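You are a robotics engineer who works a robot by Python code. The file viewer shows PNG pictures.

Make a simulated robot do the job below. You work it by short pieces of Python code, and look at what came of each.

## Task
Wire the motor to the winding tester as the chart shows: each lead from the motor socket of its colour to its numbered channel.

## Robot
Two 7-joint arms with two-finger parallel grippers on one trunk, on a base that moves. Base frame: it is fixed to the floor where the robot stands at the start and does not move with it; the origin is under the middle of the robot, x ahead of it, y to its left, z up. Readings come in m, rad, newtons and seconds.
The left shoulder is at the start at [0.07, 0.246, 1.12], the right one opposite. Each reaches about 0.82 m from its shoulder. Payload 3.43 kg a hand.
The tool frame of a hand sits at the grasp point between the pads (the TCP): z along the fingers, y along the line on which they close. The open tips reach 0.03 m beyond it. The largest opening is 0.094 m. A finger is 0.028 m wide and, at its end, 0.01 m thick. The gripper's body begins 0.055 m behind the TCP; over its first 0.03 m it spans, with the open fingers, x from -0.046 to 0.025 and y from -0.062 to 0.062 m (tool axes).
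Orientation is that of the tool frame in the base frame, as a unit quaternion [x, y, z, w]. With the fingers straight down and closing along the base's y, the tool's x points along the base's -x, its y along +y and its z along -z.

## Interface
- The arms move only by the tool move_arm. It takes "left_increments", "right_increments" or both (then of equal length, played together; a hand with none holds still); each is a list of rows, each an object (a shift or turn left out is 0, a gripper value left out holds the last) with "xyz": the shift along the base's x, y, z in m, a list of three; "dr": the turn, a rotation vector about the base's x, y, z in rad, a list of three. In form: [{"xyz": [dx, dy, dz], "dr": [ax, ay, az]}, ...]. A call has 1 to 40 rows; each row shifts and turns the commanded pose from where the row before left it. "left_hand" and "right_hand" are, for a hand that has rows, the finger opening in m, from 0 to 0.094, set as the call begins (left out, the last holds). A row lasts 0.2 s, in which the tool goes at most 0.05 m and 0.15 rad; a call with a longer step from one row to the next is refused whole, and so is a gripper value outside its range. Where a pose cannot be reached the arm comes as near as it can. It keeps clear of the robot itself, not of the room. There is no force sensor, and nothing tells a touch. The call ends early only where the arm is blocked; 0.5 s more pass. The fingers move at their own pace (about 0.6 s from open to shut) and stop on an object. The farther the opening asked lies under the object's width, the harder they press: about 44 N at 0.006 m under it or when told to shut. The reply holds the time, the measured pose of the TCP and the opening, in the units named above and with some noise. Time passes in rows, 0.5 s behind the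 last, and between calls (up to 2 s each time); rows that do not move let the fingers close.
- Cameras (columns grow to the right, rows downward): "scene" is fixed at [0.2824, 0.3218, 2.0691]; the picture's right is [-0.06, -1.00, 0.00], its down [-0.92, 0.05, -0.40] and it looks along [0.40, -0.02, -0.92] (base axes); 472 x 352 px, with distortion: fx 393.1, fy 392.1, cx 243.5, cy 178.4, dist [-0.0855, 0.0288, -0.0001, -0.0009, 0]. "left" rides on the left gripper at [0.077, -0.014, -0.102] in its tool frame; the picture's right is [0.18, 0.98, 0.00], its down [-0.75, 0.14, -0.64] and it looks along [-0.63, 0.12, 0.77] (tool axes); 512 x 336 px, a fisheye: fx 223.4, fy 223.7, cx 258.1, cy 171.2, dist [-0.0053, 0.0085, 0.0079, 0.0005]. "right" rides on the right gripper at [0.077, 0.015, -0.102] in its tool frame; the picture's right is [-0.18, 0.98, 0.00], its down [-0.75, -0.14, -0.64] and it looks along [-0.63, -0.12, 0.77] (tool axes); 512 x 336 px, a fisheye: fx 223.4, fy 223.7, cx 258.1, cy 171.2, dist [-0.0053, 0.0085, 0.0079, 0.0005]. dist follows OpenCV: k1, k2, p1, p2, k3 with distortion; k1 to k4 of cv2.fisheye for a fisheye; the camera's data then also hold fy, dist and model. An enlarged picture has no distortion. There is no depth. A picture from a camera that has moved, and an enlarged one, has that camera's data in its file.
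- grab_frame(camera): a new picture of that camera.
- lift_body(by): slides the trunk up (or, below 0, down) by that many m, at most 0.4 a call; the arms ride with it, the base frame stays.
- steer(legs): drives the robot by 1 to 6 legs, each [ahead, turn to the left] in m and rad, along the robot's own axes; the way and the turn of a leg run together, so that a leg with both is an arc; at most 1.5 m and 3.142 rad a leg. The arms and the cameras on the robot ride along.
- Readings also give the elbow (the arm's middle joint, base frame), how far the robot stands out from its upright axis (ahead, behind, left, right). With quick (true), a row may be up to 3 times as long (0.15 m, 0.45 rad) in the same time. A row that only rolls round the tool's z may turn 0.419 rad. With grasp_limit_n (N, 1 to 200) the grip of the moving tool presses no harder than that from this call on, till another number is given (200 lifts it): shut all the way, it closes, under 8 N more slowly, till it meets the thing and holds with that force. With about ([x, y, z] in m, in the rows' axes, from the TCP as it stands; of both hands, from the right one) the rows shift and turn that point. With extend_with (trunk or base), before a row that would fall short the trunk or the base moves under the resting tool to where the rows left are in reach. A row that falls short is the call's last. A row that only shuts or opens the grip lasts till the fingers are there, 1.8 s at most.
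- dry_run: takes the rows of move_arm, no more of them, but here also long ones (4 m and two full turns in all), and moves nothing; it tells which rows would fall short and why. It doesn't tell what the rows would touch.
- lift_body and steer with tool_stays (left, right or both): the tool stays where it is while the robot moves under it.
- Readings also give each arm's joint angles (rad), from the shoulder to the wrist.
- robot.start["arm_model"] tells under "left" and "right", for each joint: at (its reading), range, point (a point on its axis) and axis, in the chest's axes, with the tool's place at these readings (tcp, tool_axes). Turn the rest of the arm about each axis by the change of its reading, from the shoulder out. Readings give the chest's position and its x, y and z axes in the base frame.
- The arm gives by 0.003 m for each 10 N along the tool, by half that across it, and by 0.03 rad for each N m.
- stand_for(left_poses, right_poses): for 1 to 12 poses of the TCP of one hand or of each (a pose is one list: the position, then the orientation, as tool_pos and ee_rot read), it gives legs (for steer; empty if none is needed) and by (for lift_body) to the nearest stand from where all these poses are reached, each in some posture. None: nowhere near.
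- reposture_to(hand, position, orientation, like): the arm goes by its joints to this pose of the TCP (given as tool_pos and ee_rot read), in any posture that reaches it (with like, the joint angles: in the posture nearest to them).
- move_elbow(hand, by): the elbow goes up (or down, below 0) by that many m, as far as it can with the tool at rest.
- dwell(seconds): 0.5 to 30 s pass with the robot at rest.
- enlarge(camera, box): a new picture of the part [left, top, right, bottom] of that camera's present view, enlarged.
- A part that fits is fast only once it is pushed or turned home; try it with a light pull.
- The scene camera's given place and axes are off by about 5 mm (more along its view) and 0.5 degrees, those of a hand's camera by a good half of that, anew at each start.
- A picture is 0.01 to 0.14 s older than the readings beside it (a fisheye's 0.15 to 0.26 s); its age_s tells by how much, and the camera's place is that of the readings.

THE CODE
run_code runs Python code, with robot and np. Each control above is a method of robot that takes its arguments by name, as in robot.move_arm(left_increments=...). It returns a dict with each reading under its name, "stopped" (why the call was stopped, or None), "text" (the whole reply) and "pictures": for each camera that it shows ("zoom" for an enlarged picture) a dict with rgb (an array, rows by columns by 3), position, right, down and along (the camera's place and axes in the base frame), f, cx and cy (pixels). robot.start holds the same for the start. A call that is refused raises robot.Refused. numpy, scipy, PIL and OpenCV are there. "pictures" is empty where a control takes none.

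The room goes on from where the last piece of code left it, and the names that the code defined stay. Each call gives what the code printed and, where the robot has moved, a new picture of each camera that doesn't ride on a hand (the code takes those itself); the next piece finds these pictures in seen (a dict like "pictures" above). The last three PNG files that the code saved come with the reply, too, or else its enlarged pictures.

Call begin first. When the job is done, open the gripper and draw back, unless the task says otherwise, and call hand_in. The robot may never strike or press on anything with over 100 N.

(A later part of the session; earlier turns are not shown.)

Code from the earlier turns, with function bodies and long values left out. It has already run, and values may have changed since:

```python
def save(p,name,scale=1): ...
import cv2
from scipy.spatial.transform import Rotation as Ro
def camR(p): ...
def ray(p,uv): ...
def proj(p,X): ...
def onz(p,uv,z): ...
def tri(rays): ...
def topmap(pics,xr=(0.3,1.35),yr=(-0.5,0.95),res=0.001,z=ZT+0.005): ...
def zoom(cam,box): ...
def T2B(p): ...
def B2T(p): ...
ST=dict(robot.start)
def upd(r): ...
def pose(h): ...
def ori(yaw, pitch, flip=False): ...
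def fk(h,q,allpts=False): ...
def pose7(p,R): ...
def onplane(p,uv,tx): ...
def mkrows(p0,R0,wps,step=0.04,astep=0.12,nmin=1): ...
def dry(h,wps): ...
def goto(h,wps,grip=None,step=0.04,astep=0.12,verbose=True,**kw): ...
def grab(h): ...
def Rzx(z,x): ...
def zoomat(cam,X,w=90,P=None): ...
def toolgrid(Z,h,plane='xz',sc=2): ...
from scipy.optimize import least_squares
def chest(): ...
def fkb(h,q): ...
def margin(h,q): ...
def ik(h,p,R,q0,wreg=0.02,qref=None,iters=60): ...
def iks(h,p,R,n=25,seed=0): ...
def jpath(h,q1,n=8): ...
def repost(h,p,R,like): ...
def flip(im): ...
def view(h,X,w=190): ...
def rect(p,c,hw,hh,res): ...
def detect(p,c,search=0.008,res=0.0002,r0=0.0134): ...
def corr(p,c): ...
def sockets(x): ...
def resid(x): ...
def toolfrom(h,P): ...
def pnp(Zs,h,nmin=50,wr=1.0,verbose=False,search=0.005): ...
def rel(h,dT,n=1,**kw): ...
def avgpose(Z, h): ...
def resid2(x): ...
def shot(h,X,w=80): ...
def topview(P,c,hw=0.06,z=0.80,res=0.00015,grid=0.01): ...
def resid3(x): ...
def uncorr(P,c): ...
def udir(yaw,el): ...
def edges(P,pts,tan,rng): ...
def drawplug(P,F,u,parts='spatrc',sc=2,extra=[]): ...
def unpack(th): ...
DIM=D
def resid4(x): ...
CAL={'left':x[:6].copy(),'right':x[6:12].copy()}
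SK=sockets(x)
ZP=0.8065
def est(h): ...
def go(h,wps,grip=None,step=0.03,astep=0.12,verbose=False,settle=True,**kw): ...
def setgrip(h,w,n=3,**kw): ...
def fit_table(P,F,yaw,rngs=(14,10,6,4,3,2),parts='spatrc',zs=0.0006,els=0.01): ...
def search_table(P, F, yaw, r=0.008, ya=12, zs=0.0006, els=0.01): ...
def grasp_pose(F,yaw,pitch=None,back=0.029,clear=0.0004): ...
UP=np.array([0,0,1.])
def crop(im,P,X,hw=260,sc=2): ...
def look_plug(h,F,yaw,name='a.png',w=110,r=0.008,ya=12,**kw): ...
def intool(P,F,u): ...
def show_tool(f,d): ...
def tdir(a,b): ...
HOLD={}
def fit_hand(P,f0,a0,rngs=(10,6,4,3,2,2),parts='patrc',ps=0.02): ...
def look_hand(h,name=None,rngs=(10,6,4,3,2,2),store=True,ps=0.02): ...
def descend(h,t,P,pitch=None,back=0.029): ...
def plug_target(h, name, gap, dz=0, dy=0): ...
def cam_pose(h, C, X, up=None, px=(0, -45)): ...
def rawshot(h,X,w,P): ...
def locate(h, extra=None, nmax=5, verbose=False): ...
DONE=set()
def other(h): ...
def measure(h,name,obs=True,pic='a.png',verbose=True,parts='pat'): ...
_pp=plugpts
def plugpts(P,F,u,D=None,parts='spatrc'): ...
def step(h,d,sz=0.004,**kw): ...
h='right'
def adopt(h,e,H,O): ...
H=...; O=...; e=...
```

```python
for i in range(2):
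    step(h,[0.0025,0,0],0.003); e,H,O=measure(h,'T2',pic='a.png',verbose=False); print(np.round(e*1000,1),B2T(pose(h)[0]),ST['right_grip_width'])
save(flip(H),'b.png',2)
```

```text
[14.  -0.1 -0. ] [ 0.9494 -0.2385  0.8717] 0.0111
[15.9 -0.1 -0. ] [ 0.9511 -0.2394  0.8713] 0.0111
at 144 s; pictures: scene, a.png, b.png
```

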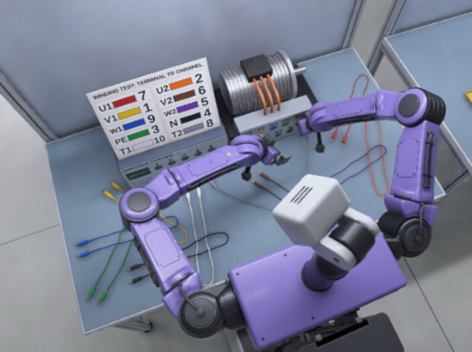

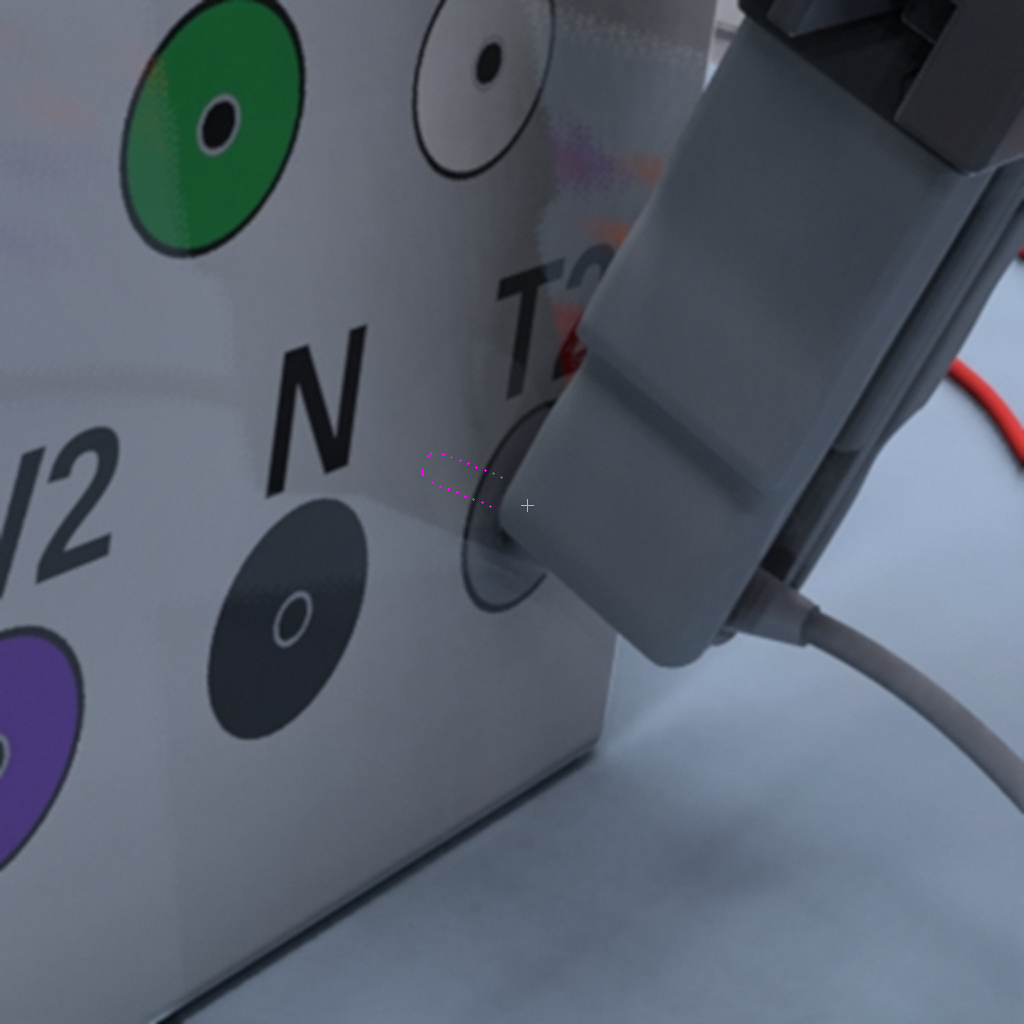

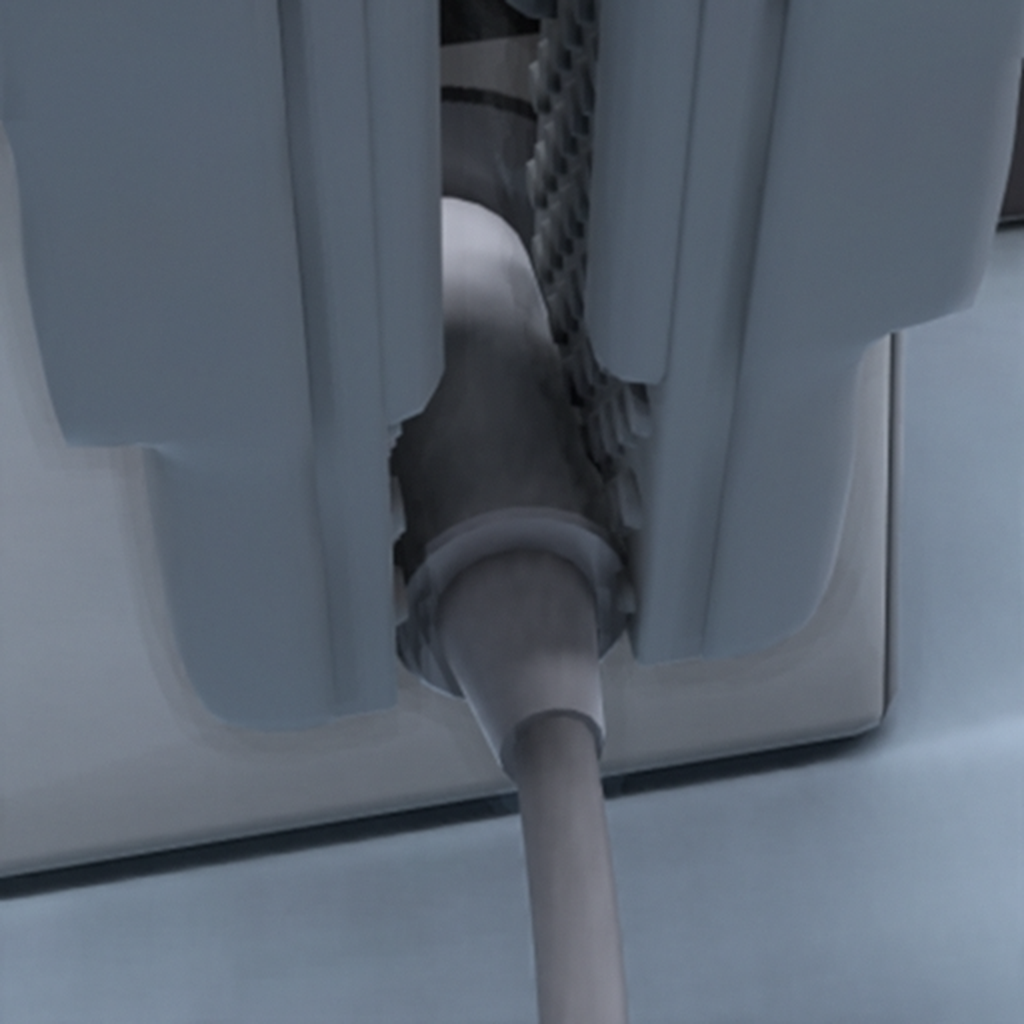

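```python
for d in (0.0015,-0.002,-0.002,-0.002,-0.002):
    step(h,[d,0,0],0.003); e,H,O=measure(h,'T2',obs=False,verbose=False); print(d,np.round(e*1000,1),B2T(pose(h)[0]),ST['right_grip_width'])
    if d<0 and e[0]<0.015: break
save(flip(H),'b.png',2)
```

```text
0.0015 [16.1 -0.  -0.1] [ 0.9513 -0.2395  0.8714] 0.0111
-0.002 [16.2 -0.  -0.2] [ 0.9512 -0.2394  0.8713] 0.0111
-0.002 [16.1 -0.  -0.1] [ 0.9511 -0.2394  0.8712] 0.0111
-0.002 [16.1 -0.   0. ] [ 0.951  -0.2395  0.871 ] 0.0111
-0.002 [16.1 -0.  -0. ] [ 0.9508 -0.2393  0.8709] 0.0111
at 149 s; pictures: scene, b.png
```

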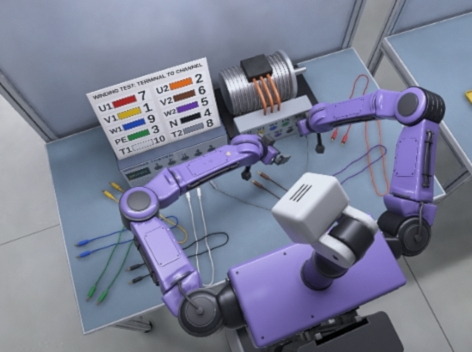

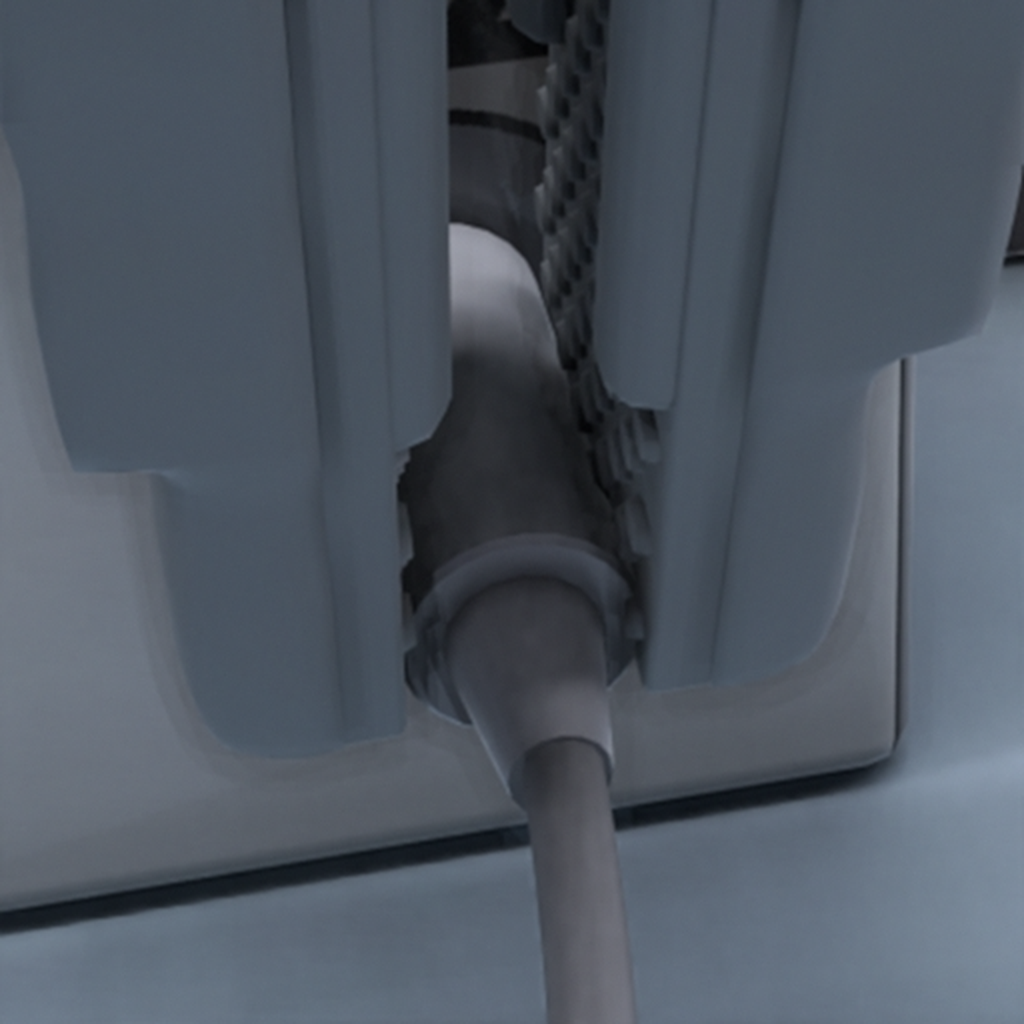

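```python
print(setgrip(h,0.028)); upd(robot.dwell(seconds=0.5)); e,H,O=measure(h,'T2',obs=False,verbose=False); print(np.round(e*1000,1))
p,R=est(h); go(h,[(p-0.05*R[:,2],R),(p-0.05*R[:,2]+T2B([-0.03,0,0.04]),R)],step=0.015)
def check_seated(hh,name,pic='a.png'):
    O=locate(hh,T2B(SK[name]-[0.015,0,0])); t=np.r_[SK[name],0,0]; t0=t.copy()
    for rng in (8,5,3,2):
        q,n,ok=edges(O,*plugpts(O,T2B(t[:3]),udir(*t[3:]),parts='src')[:2],rng)
        def f(t): return np.r_[((proj(O,plugpts(O,T2B(t[:3]),udir(*t[3:]),parts='src')[0])-q)*n).sum(1)*ok/max(0.7,rng/4),(t-t0)/[0.005,0.0002,0.0002,0.01,0.01]]
        s=least_squares(f,t,loss='cauchy',x_scale=0.001); t=s.x
    print(name,'seated: gap %.1f mm'%((t0[0]-t[0])*1000),'angles',np.round(np.degrees(t[3:]),1),'inl %.2f'%((np.abs(s.fun[:-5])<1.5)&ok).mean())
    if pic: save(drawplug(O,T2B(t[:3]),udir(*t[3:]),'src'),pic)
    return t0[0]-t[0]
DONE.add('T2'); check_seated('left','T2')
go('left',[(T2B([0.83,0.10,0.99]),ori(0,5))])
def tmap(h,c=(0.8,0.05),hx=0.25,hy=0.4,res=0.00065,name='b.png'):
    P=grab(h); Zs=[]
    for l,t_ in((30,0),(146,0),(262,0)):
        Z=zoom(h,[l,0,l+220,220]); Z['tool']=pose(h); Zs.append(corr(Z,CAL[h]))
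    P=corr(P,CAL[h])
    xs=c[0]-np.arange(-hx,hx,res); ys=c[1]-np.arange(-hy,hy,res); X,Y=np.meshgrid(xs,ys,indexing='ij'); G=T2B(np.stack([X,Y,np.full_like(X,ZP-0.001)],-1)); im=np.zeros(G.shape,np.uint8)
    for Z in [P,Zs[0],Zs[2],Zs[1]]:
        uv=proj(Z,G).astype(np.float32); H_,W_=Z['rgb'].shape[:2]; m=(uv[...,0]>0)&(uv[...,0]<W_-1)&(uv[...,1]>0)&(uv[...,1]<H_-1)&(((G-Z['position'])@Z['along'])>0)
        im[m]=cv2.remap(Z['rgb'],uv[...,0],uv[...,1],cv2.INTER_CUBIC)[m]
    ov=im.copy(); g=0.05
    for x_ in np.arange(np.ceil((c[0]-hx)/g)*g,c[0]+hx,g):
        r_=int(round((c[0]+hx-x_)/res)); cv2.line(ov,(0,r_),(im.shape[1],r_),(255,255,255),1)
        for I in(im,ov): cv2.putText(I,'%.2f'%x_,(2,r_-2),0,0.5,(255,255,0),1)
    for y_ in np.arange(np.ceil((c[1]-hy)/g)*g,c[1]+hy,g):
        c_=int(round((c[1]+hy-y_)/res)); cv2.line(ov,(c_,0),(c_,im.shape[0]),(255,255,255),1)
        for I in(im,ov): cv2.putText(I,'%.2f'%y_,(c_+2,14),0,0.5,(255,255,0),1)
    save(cv2.addWeighted(im,0.7,ov,0.3,0),name)
    global MAP; MAP=(c[0]+hx,c[1]+hy,res)
def mp(col,row): return np.array([MAP[0]-row*MAP[2],MAP[1]-col*MAP[2]])
def plug_from_map(tip,rear):
    a,b=mp(*tip),mp(*rear); u=(a-b)/np.linalg.norm(a-b); return a-0.016*u,np.degrees(np.arctan2(u[1],u[0]))
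tmap('left')
```

```text
0.0279
[14.3  0.  -0.2]
T2 seated: gap 0.1 mm angles [0.  1.4] inl 0.97
at 157 s; pictures: scene, a.png, b.png
```

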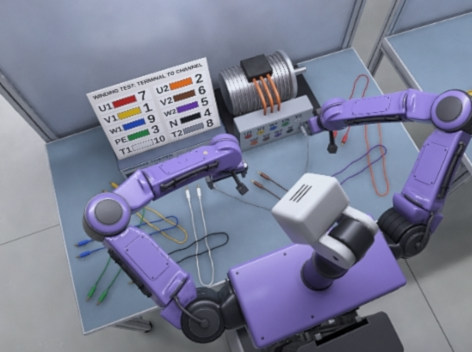

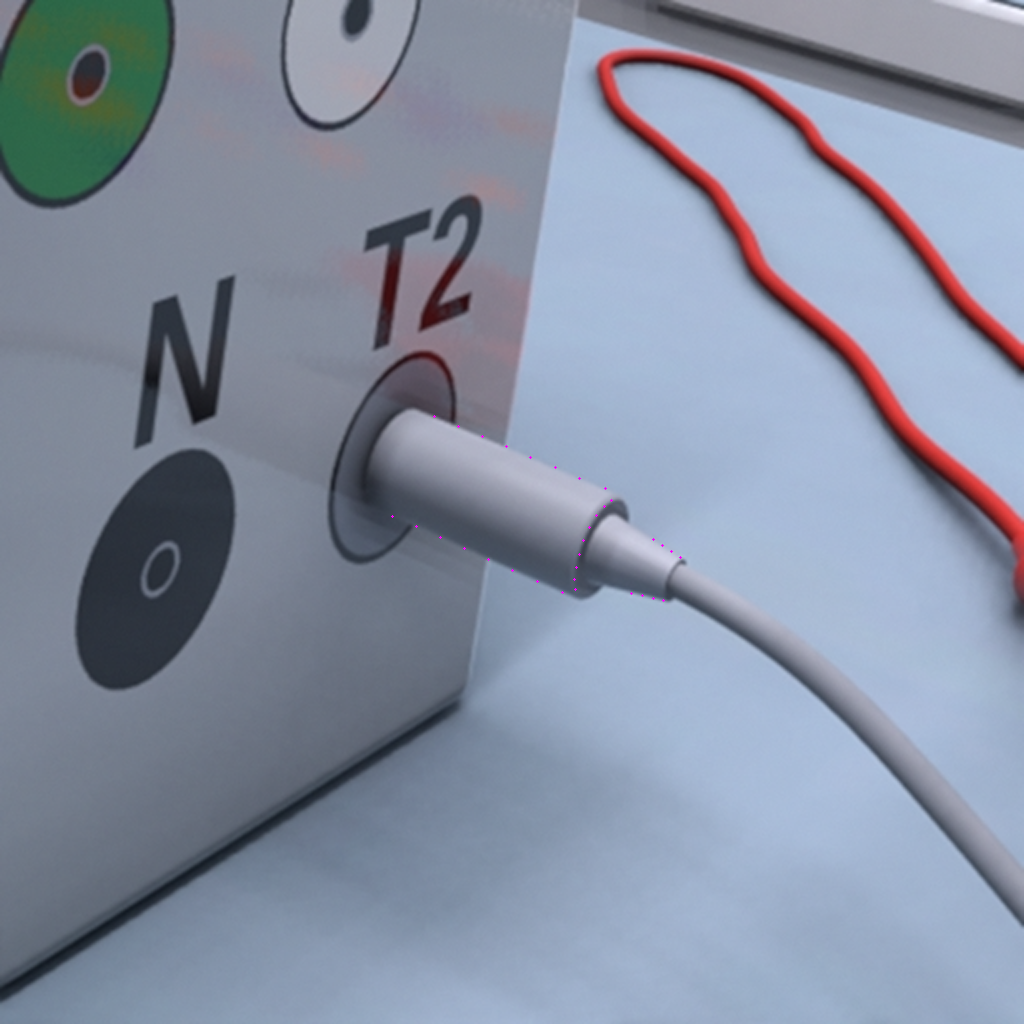

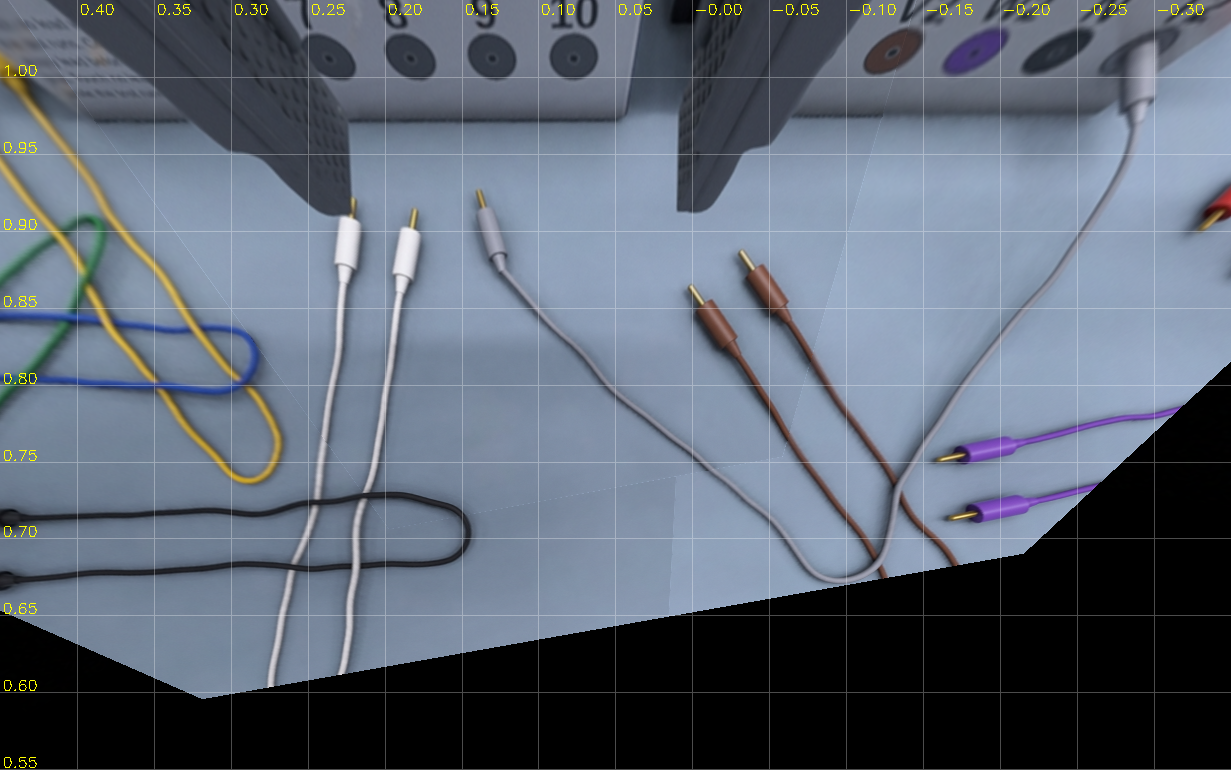

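```python
def hover(h,F,yaw,pitch=None,zs=0.93,via=[],grip=0.032,r=0.008,ya=12,name='a.png',**kw):
    p,R=grasp_pose(F,yaw,pitch); p0,R0=pose(h); wps=[]
    if p0[2]<zs-0.01: wps.append((np.r_[p0[:2],zs],R0))
    wps+=via+[(np.r_[p[:2],zs],R),(p+0.03*UP,R)]
    d=dry(h,wps+[(p,R)])
    if 'every row' not in d: raise RuntimeError(d)
    go(h,wps,grip=grip)
    return look_plug(h,F,yaw,name,r=r,ya=ya,**kw)
def pick(h,t,P,pitch=None,lift=0.03,name='b.png',back=0.029):
    descend(h,t,P,pitch,back); w=setgrip(h,0.0); rel(h,[0,0,lift],3); upd(robot.dwell(seconds=0.5))
    print('grip',w,ST[h+'_grip_width'])
    if name: hand_pic(h,name)
    if not 0.009<ST[h+'_grip_width']<0.014: raise RuntimeError('bad grip')
def hand_pic(h,name):
    p,R=pose(h); P=shot(h,p+R@[0,0,0.028],100); p,R=P['tool']; im=drawplug(P,p+R@HOLD[h][:3],R@tdir(*HOLD[h][3:]),'arc')
    raw=cv2.resize(flip(grab(h)),(975,640),interpolation=cv2.INTER_CUBIC)
    save(np.hstack([cv2.resize(im[112:912,212:812],(480,640),interpolation=cv2.INTER_AREA),raw]),name)
def align(h,name,obs=False,pic=None):
    e,H,O=measure(h,name,obs,pic=None,verbose=False)
    if obs and O is not None and 'e' in O: print('own',np.round(e*1000,1),'observer',np.round(O['e']*1000,1)); adopt(h,e,H,O); e=O['e']
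    print('start',np.round(e*1000,1),'rings',H['nr'])
    for i in range(4):
        step(h,-(e-[-0.004,0,0])*(1 if i==0 else 0.8),0.005); e,H,O=measure(h,name,False,verbose=False); print(' aligned',np.round(e*1000,1),'rings',H['nr'])
        if np.hypot(*e[1:])<0.0009: break
    if obs:
        e,H,O=measure(h,name,True,pic=pic,verbose=False); print('own',np.round(e*1000,1),'observer',np.round(O['e']*1000,1))
    return e
def push(h,name,e):
    cmd=0.0045; step(h,[cmd-e[0],-0.6*e[1],-0.6*e[2]],0.003); e,H,O=measure(h,name,False,verbose=False); log=[e]
    if e[0]<0.0016:
        step(h,[-0.008,0,0]); raise RuntimeError('pin did not enter %s'%(e*1000))
    for i in range(10):
        d=0.005 if e[0]<0.010 else 0.0025 if e[0]<0.0145 else 0.0018
        prev=e[0]; step(h,[d,0,0],0.003); cmd+=d; e,H,O=measure(h,name,False,verbose=False); log.append(e)
        if (e[0]>0.014 and e[0]-prev<0.0005) or cmd-e[0]>0.0095 or e[0]>0.0182: break
    print('depths',[round(l[0]*1000,1) for l in log],'lag %.1f'%((cmd-e[0])*1000),'lat',np.round(e[1:]*1000,1))
    step(h,[-max(0,cmd-e[0]-0.001),0,0],0.003); e2,H,O=measure(h,name,False,verbose=False); print('eased',np.round(e2*1000,1))
    if e2[0]<0.014: raise RuntimeError('not home')
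    return e2
def release(h,name,w=0.026):
    setgrip(h,w); upd(robot.dwell(seconds=0.5)); p,R=est(h); q=p-0.035*R[:,2]
    go(h,[(q,R),(q+T2B([-0.025,0,0.02]),R)],step=0.012); DONE.add(name)
    setgrip(h,0.06); return check_seated(h,name,'c.png')
def carry(h,name,via=[],zc=0.0,roll=0,step_=0.02):
    p,R=plug_target(h,name,0.02); p0,R0=pose(h)
    if roll:
        F=p+R@HOLD[h][:3]; Q=Ro.from_rotvec(T2B([np.radians(roll),0,0])).as_matrix(); R=Q@R; p=F-R@HOLD[h][:3]
    z=max(p[2]+0.02,zc); q=p-T2B([0.025,0,0]); wps=[(np.r_[p0[:2],max(z,p0[2])],R0)]+via+[(np.r_[q[:2],z],R),(p,R)]
    d=dry(h,wps+[(p+T2B([0.042,0,0]),R)])
    if 'every row' not in d: raise RuntimeError(d)
    go(h,wps,step=step_,astep=0.1)
F,yaw=plug_from_map((742,252),(781,306)); print(F,yaw)
t,q,P=hover('right',F,yaw)
```

```text
[ 0.8732 -0.0417] 35.83765295427826
plug [ 0.8764 -0.0379  0.8051] yaw 34.6 el 1.2 inl 0.85
at 160 s; pictures: scene, a.png
```

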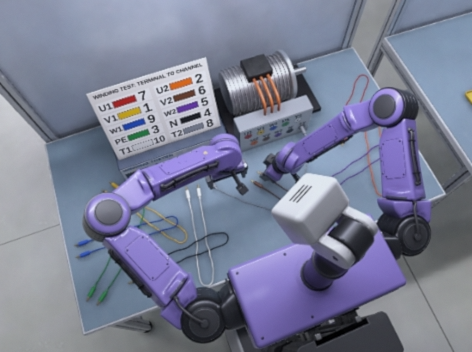

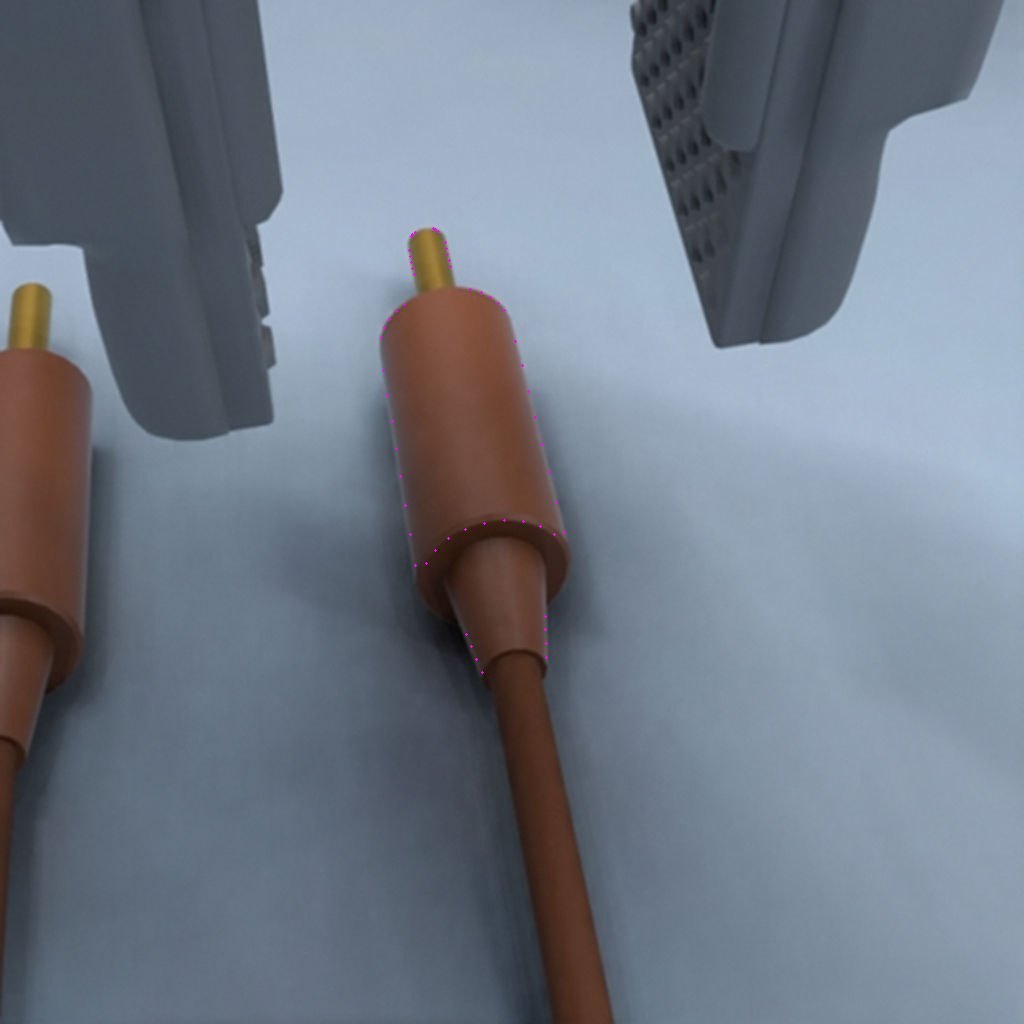

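```python
fit_table.__defaults__=((14,10,6,4,3,2),'spatrc',0.0002,0.003); search_table.__defaults__=(0.008,12,0.0002,0.003)
h='right'; t,q,P=look_plug(h,t[:2],np.degrees(t[3]),None,r=0.003,ya=4)
pick(h,t,P); carry(h,'V2')
def observe(h,name,dist=0.27,side=None):
    sg=(1 if h=='left' else -1) if side is None else side; X=T2B(SK[name]-[0.01,0,0])
    po,R=cam_pose(h,T2B([0.82,SK[name][1]+sg*dist,max(0.98,SK[name][2]+0.09)]),X,px=(0,-50))
    p0,R0=pose(h); wps=[(np.r_[p0[:2],max(p0[2],0.97)],R0),(po+0.02*UP,R),(po,R)]
    d=dry(h,wps)
    if 'every row' not in d: raise RuntimeError(d)
    go(h,wps,grip=0.094)
observe('left','V2'); e=align(h,'V2',True,'a.png')
```

```text
plug [ 0.8749 -0.0389  0.8064] yaw 34.4 el 0.6 inl 0.78
plug [ 0.8755 -0.0395  0.8065] yaw 34.3 el 0.4 inl 0.86
last step [-1.5367 -0.1247 -1.6655]
plug [ 0.8745 -0.0387  0.8065] yaw 34.3 el 0.6 inl 0.81
before closing F_tool(mm) [-14.6  -0.1  35.3] pitch 20.5 yaw -0.1 tip clearance 1.2
grip 0.0111 0.0111
own [-20.7   1.9   0.4] observer [-22.    1.7   1.2]
start [-22.    1.7   1.2] rings 5
 aligned [-4.8 -0.  -0.3] rings 5
own [-4.8 -0.  -0.3] observer [-4.8 -0.1 -0.2]
at 174 s; pictures: scene, b.png, a.png
```

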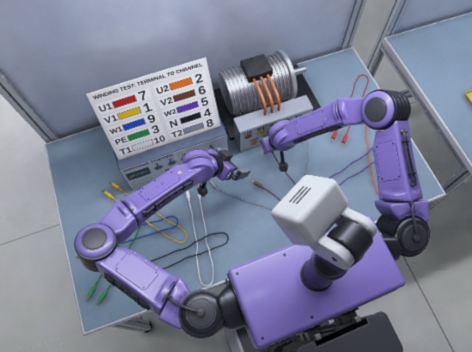

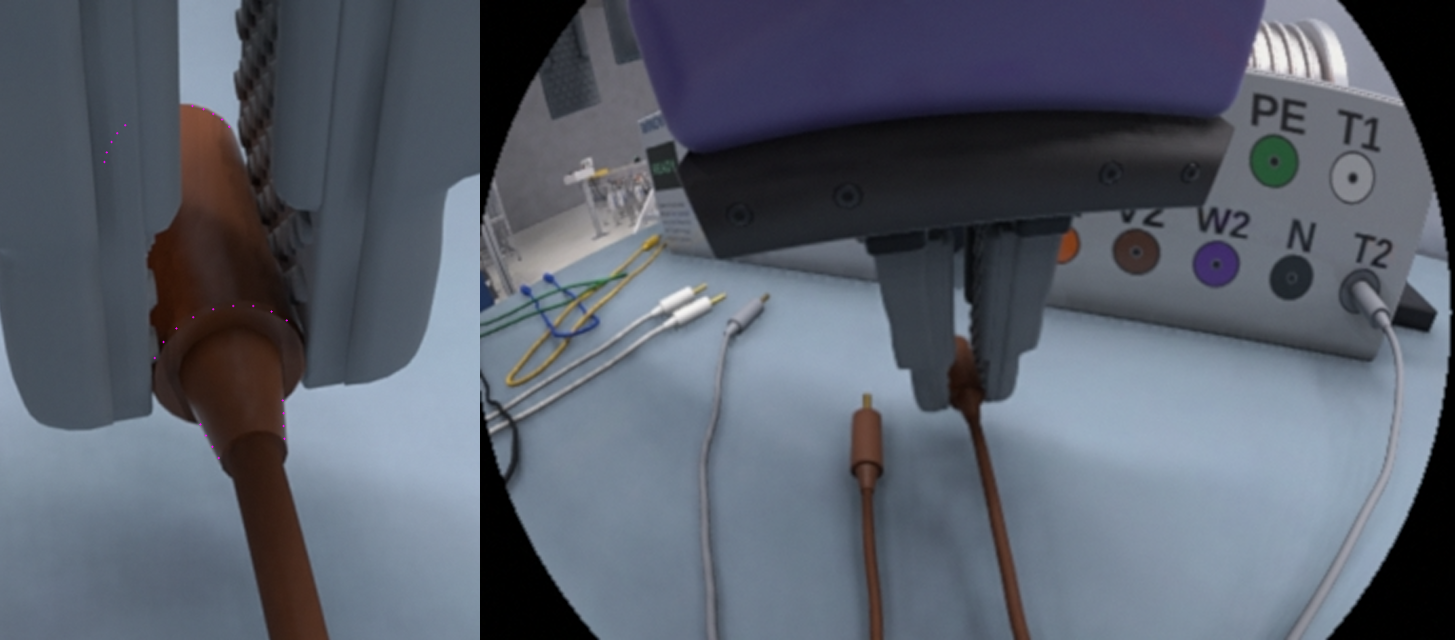

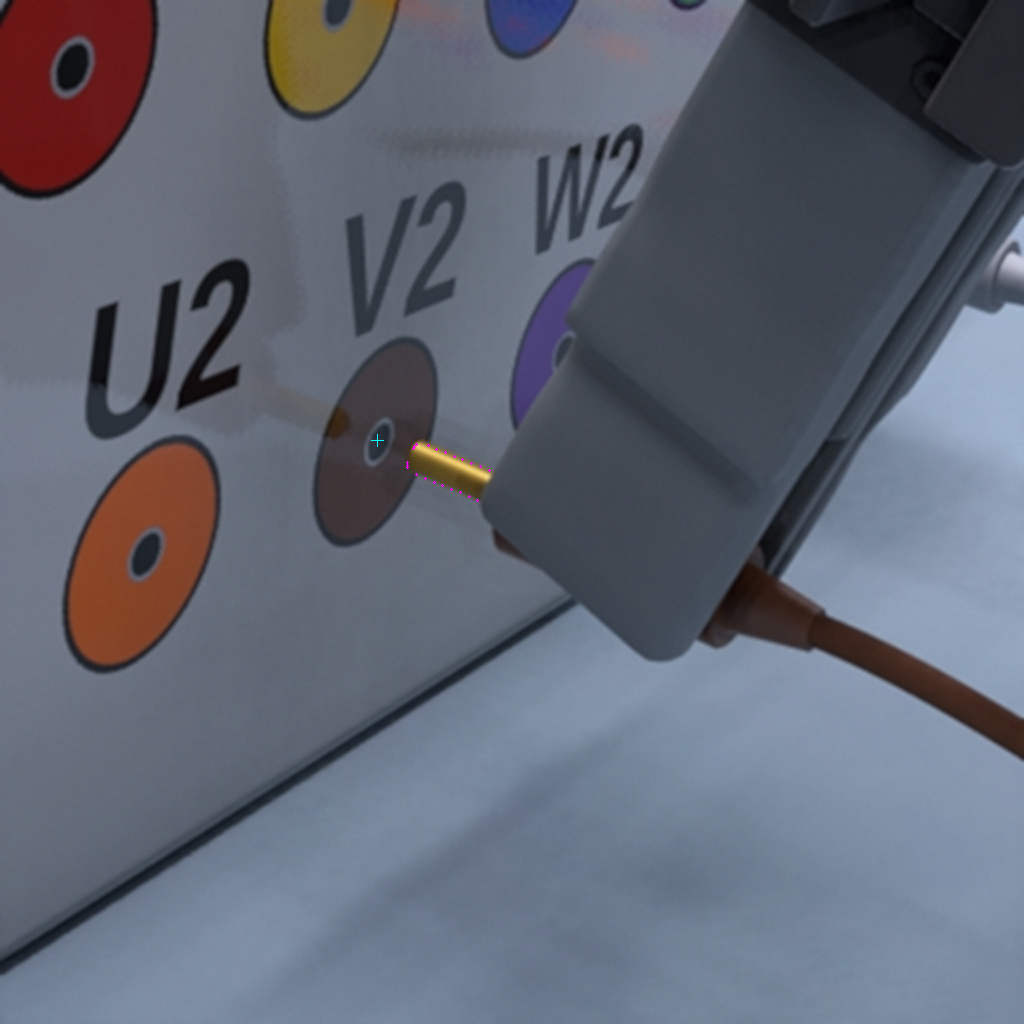

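```python
descend.__defaults__=(None,0.030); pick.__defaults__=(None,0.03,'b.png',0.030)
push(h,'V2',e); release(h,'V2'); check_seated('left','V2','a.png')
```

```text
depths [np.float64(4.5), np.float64(9.6), np.float64(11.1), np.float64(12.2), np.float64(15.8), np.float64(16.2)] lag 5.1 lat [-0.2 -0.5]
eased [16.3 -0.3 -0.5]
V2 seated: gap 0.7 mm angles [-0.3  0.2] inl 0.85
V2 seated: gap -0.0 mm angles [-0.   1.6] inl 0.94
at 187 s; pictures: scene, c.png, a.png
```

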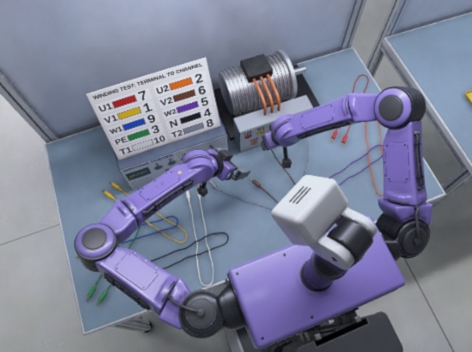

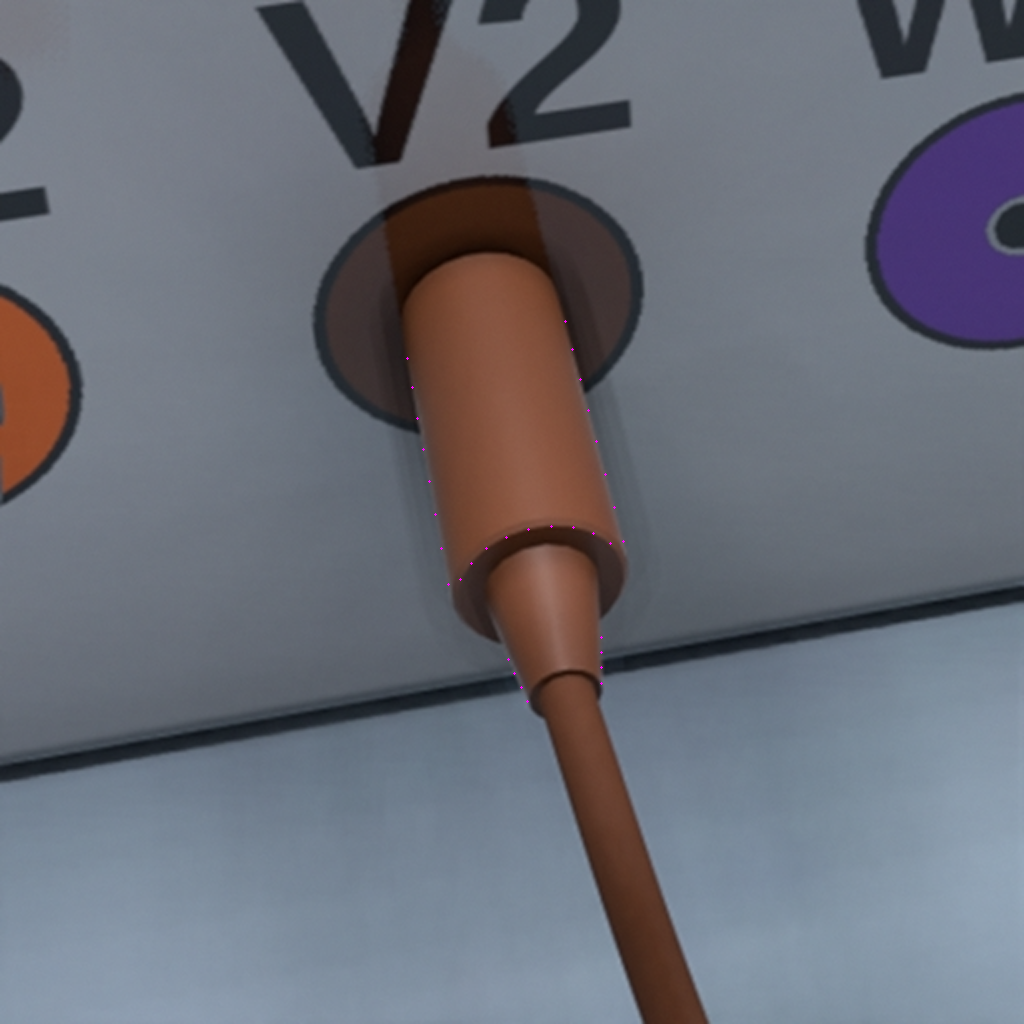

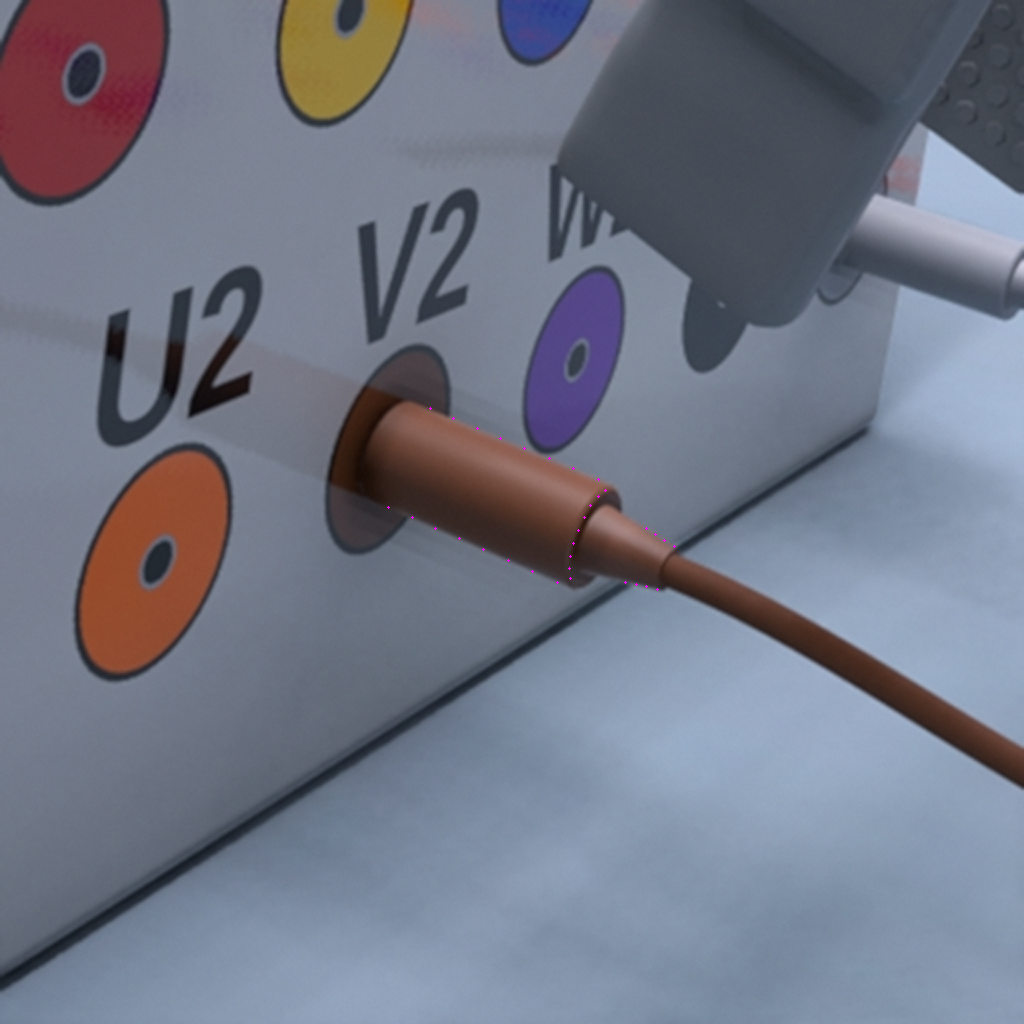

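```python
go('left',[(T2B([0.82,0.33,0.99]),ori(0,5))])
go('right',[(T2B([0.88,-0.10,0.97]),ori(0,15)),(T2B([0.82,-0.08,1.0]),ori(0,0))],grip=0.094)
tmap('right',(0.78,-0.1))
```

```text
at 192 s; pictures: scene, b.png
```

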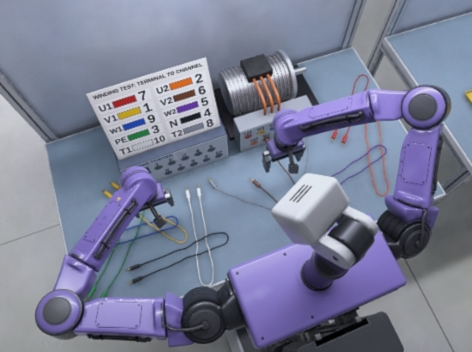

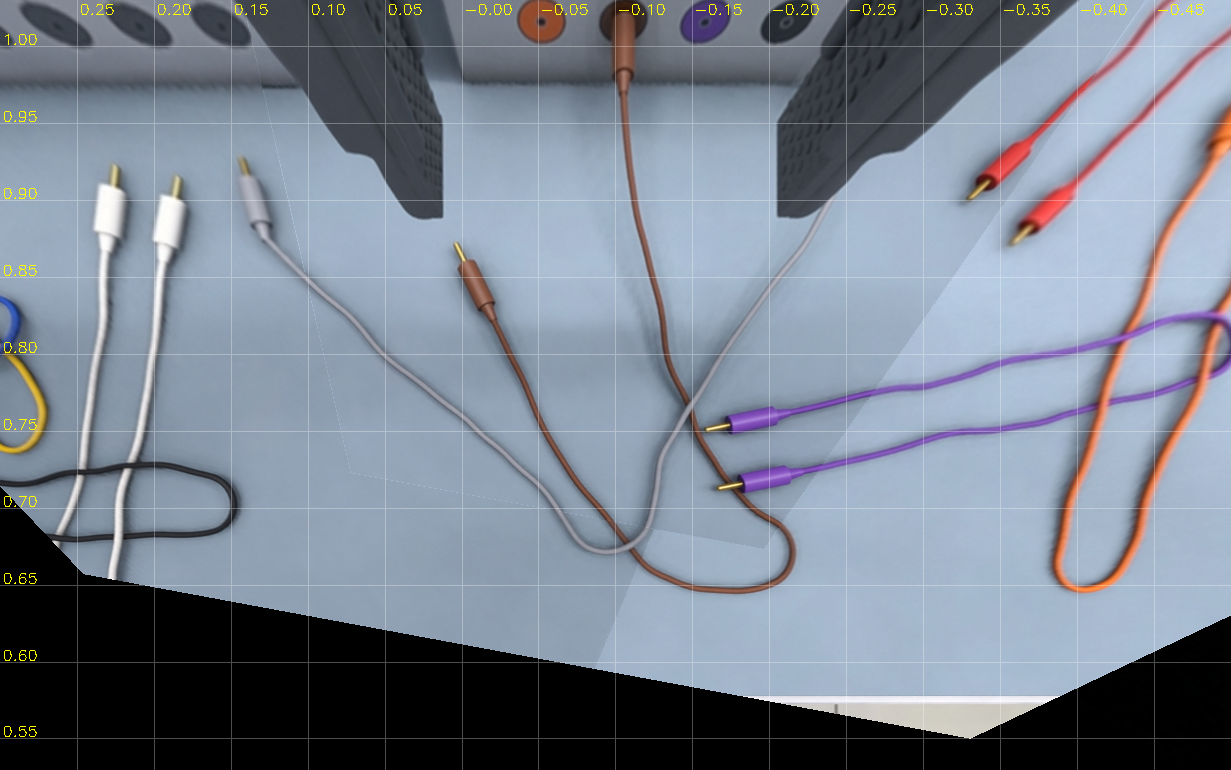

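```python
def hold_pose(h,F,yaw,z):
    R=ori(yaw,np.degrees(HOLD[h][3])); return T2B([F[0],F[1],z])-R@HOLD[h][:3],R
def place(h,F,yaw,via=[],zc=0.845,step_=0.02,w=0.03):
    p,R=hold_pose(h,F,yaw,ZP+0.0012); p0,R0=pose(h); q=hold_pose(h,F,yaw,zc)[0]
    wps=[(np.r_[p0[:2],max(q[2],p0[2])],R0)]+via+[(q,R),(p+0.012*UP,R)]
    d=dry(h,wps+[(p,R)])
    if 'every row' not in d: raise RuntimeError(d)
    go(h,wps,step=step_,astep=0.1); go(h,[(p,R)],step=0.005); setgrip(h,w)
    go(h,[(p+0.03*UP,R)],step=0.015)
F,yaw=plug_from_map((456,242),(488,309)); print(F,yaw)
h='right'; t,q,P=hover(h,F,yaw); pick(h,t,P); place(h,(0.942,0.02),15)
t,q,P=look_plug(h,(0.942,0.02),15,'c.png')
```

```text
[ 0.8583 -0.0033] 25.52969799053304
plug [ 0.8594 -0.0031  0.8049] yaw 26.1 el 0.9 inl 0.92
plug [ 0.8587 -0.004   0.8064] yaw 26.1 el 0.6 inl 0.86
last step [ 0.3723 -0.3084 -2.0767]
plug [ 0.8581 -0.0046  0.8065] yaw 26.0 el 0.5 inl 0.85
before closing F_tool(mm) [-16.1   1.1  35. ] pitch 20.6 yaw 0.2 tip clearance 0.3
grip 0.011 0.0109
plug [0.943  0.0238 0.8059] yaw 21.1 el 0.7 inl 0.93
at 207 s; pictures: scene, a.png, b.png, c.png
```

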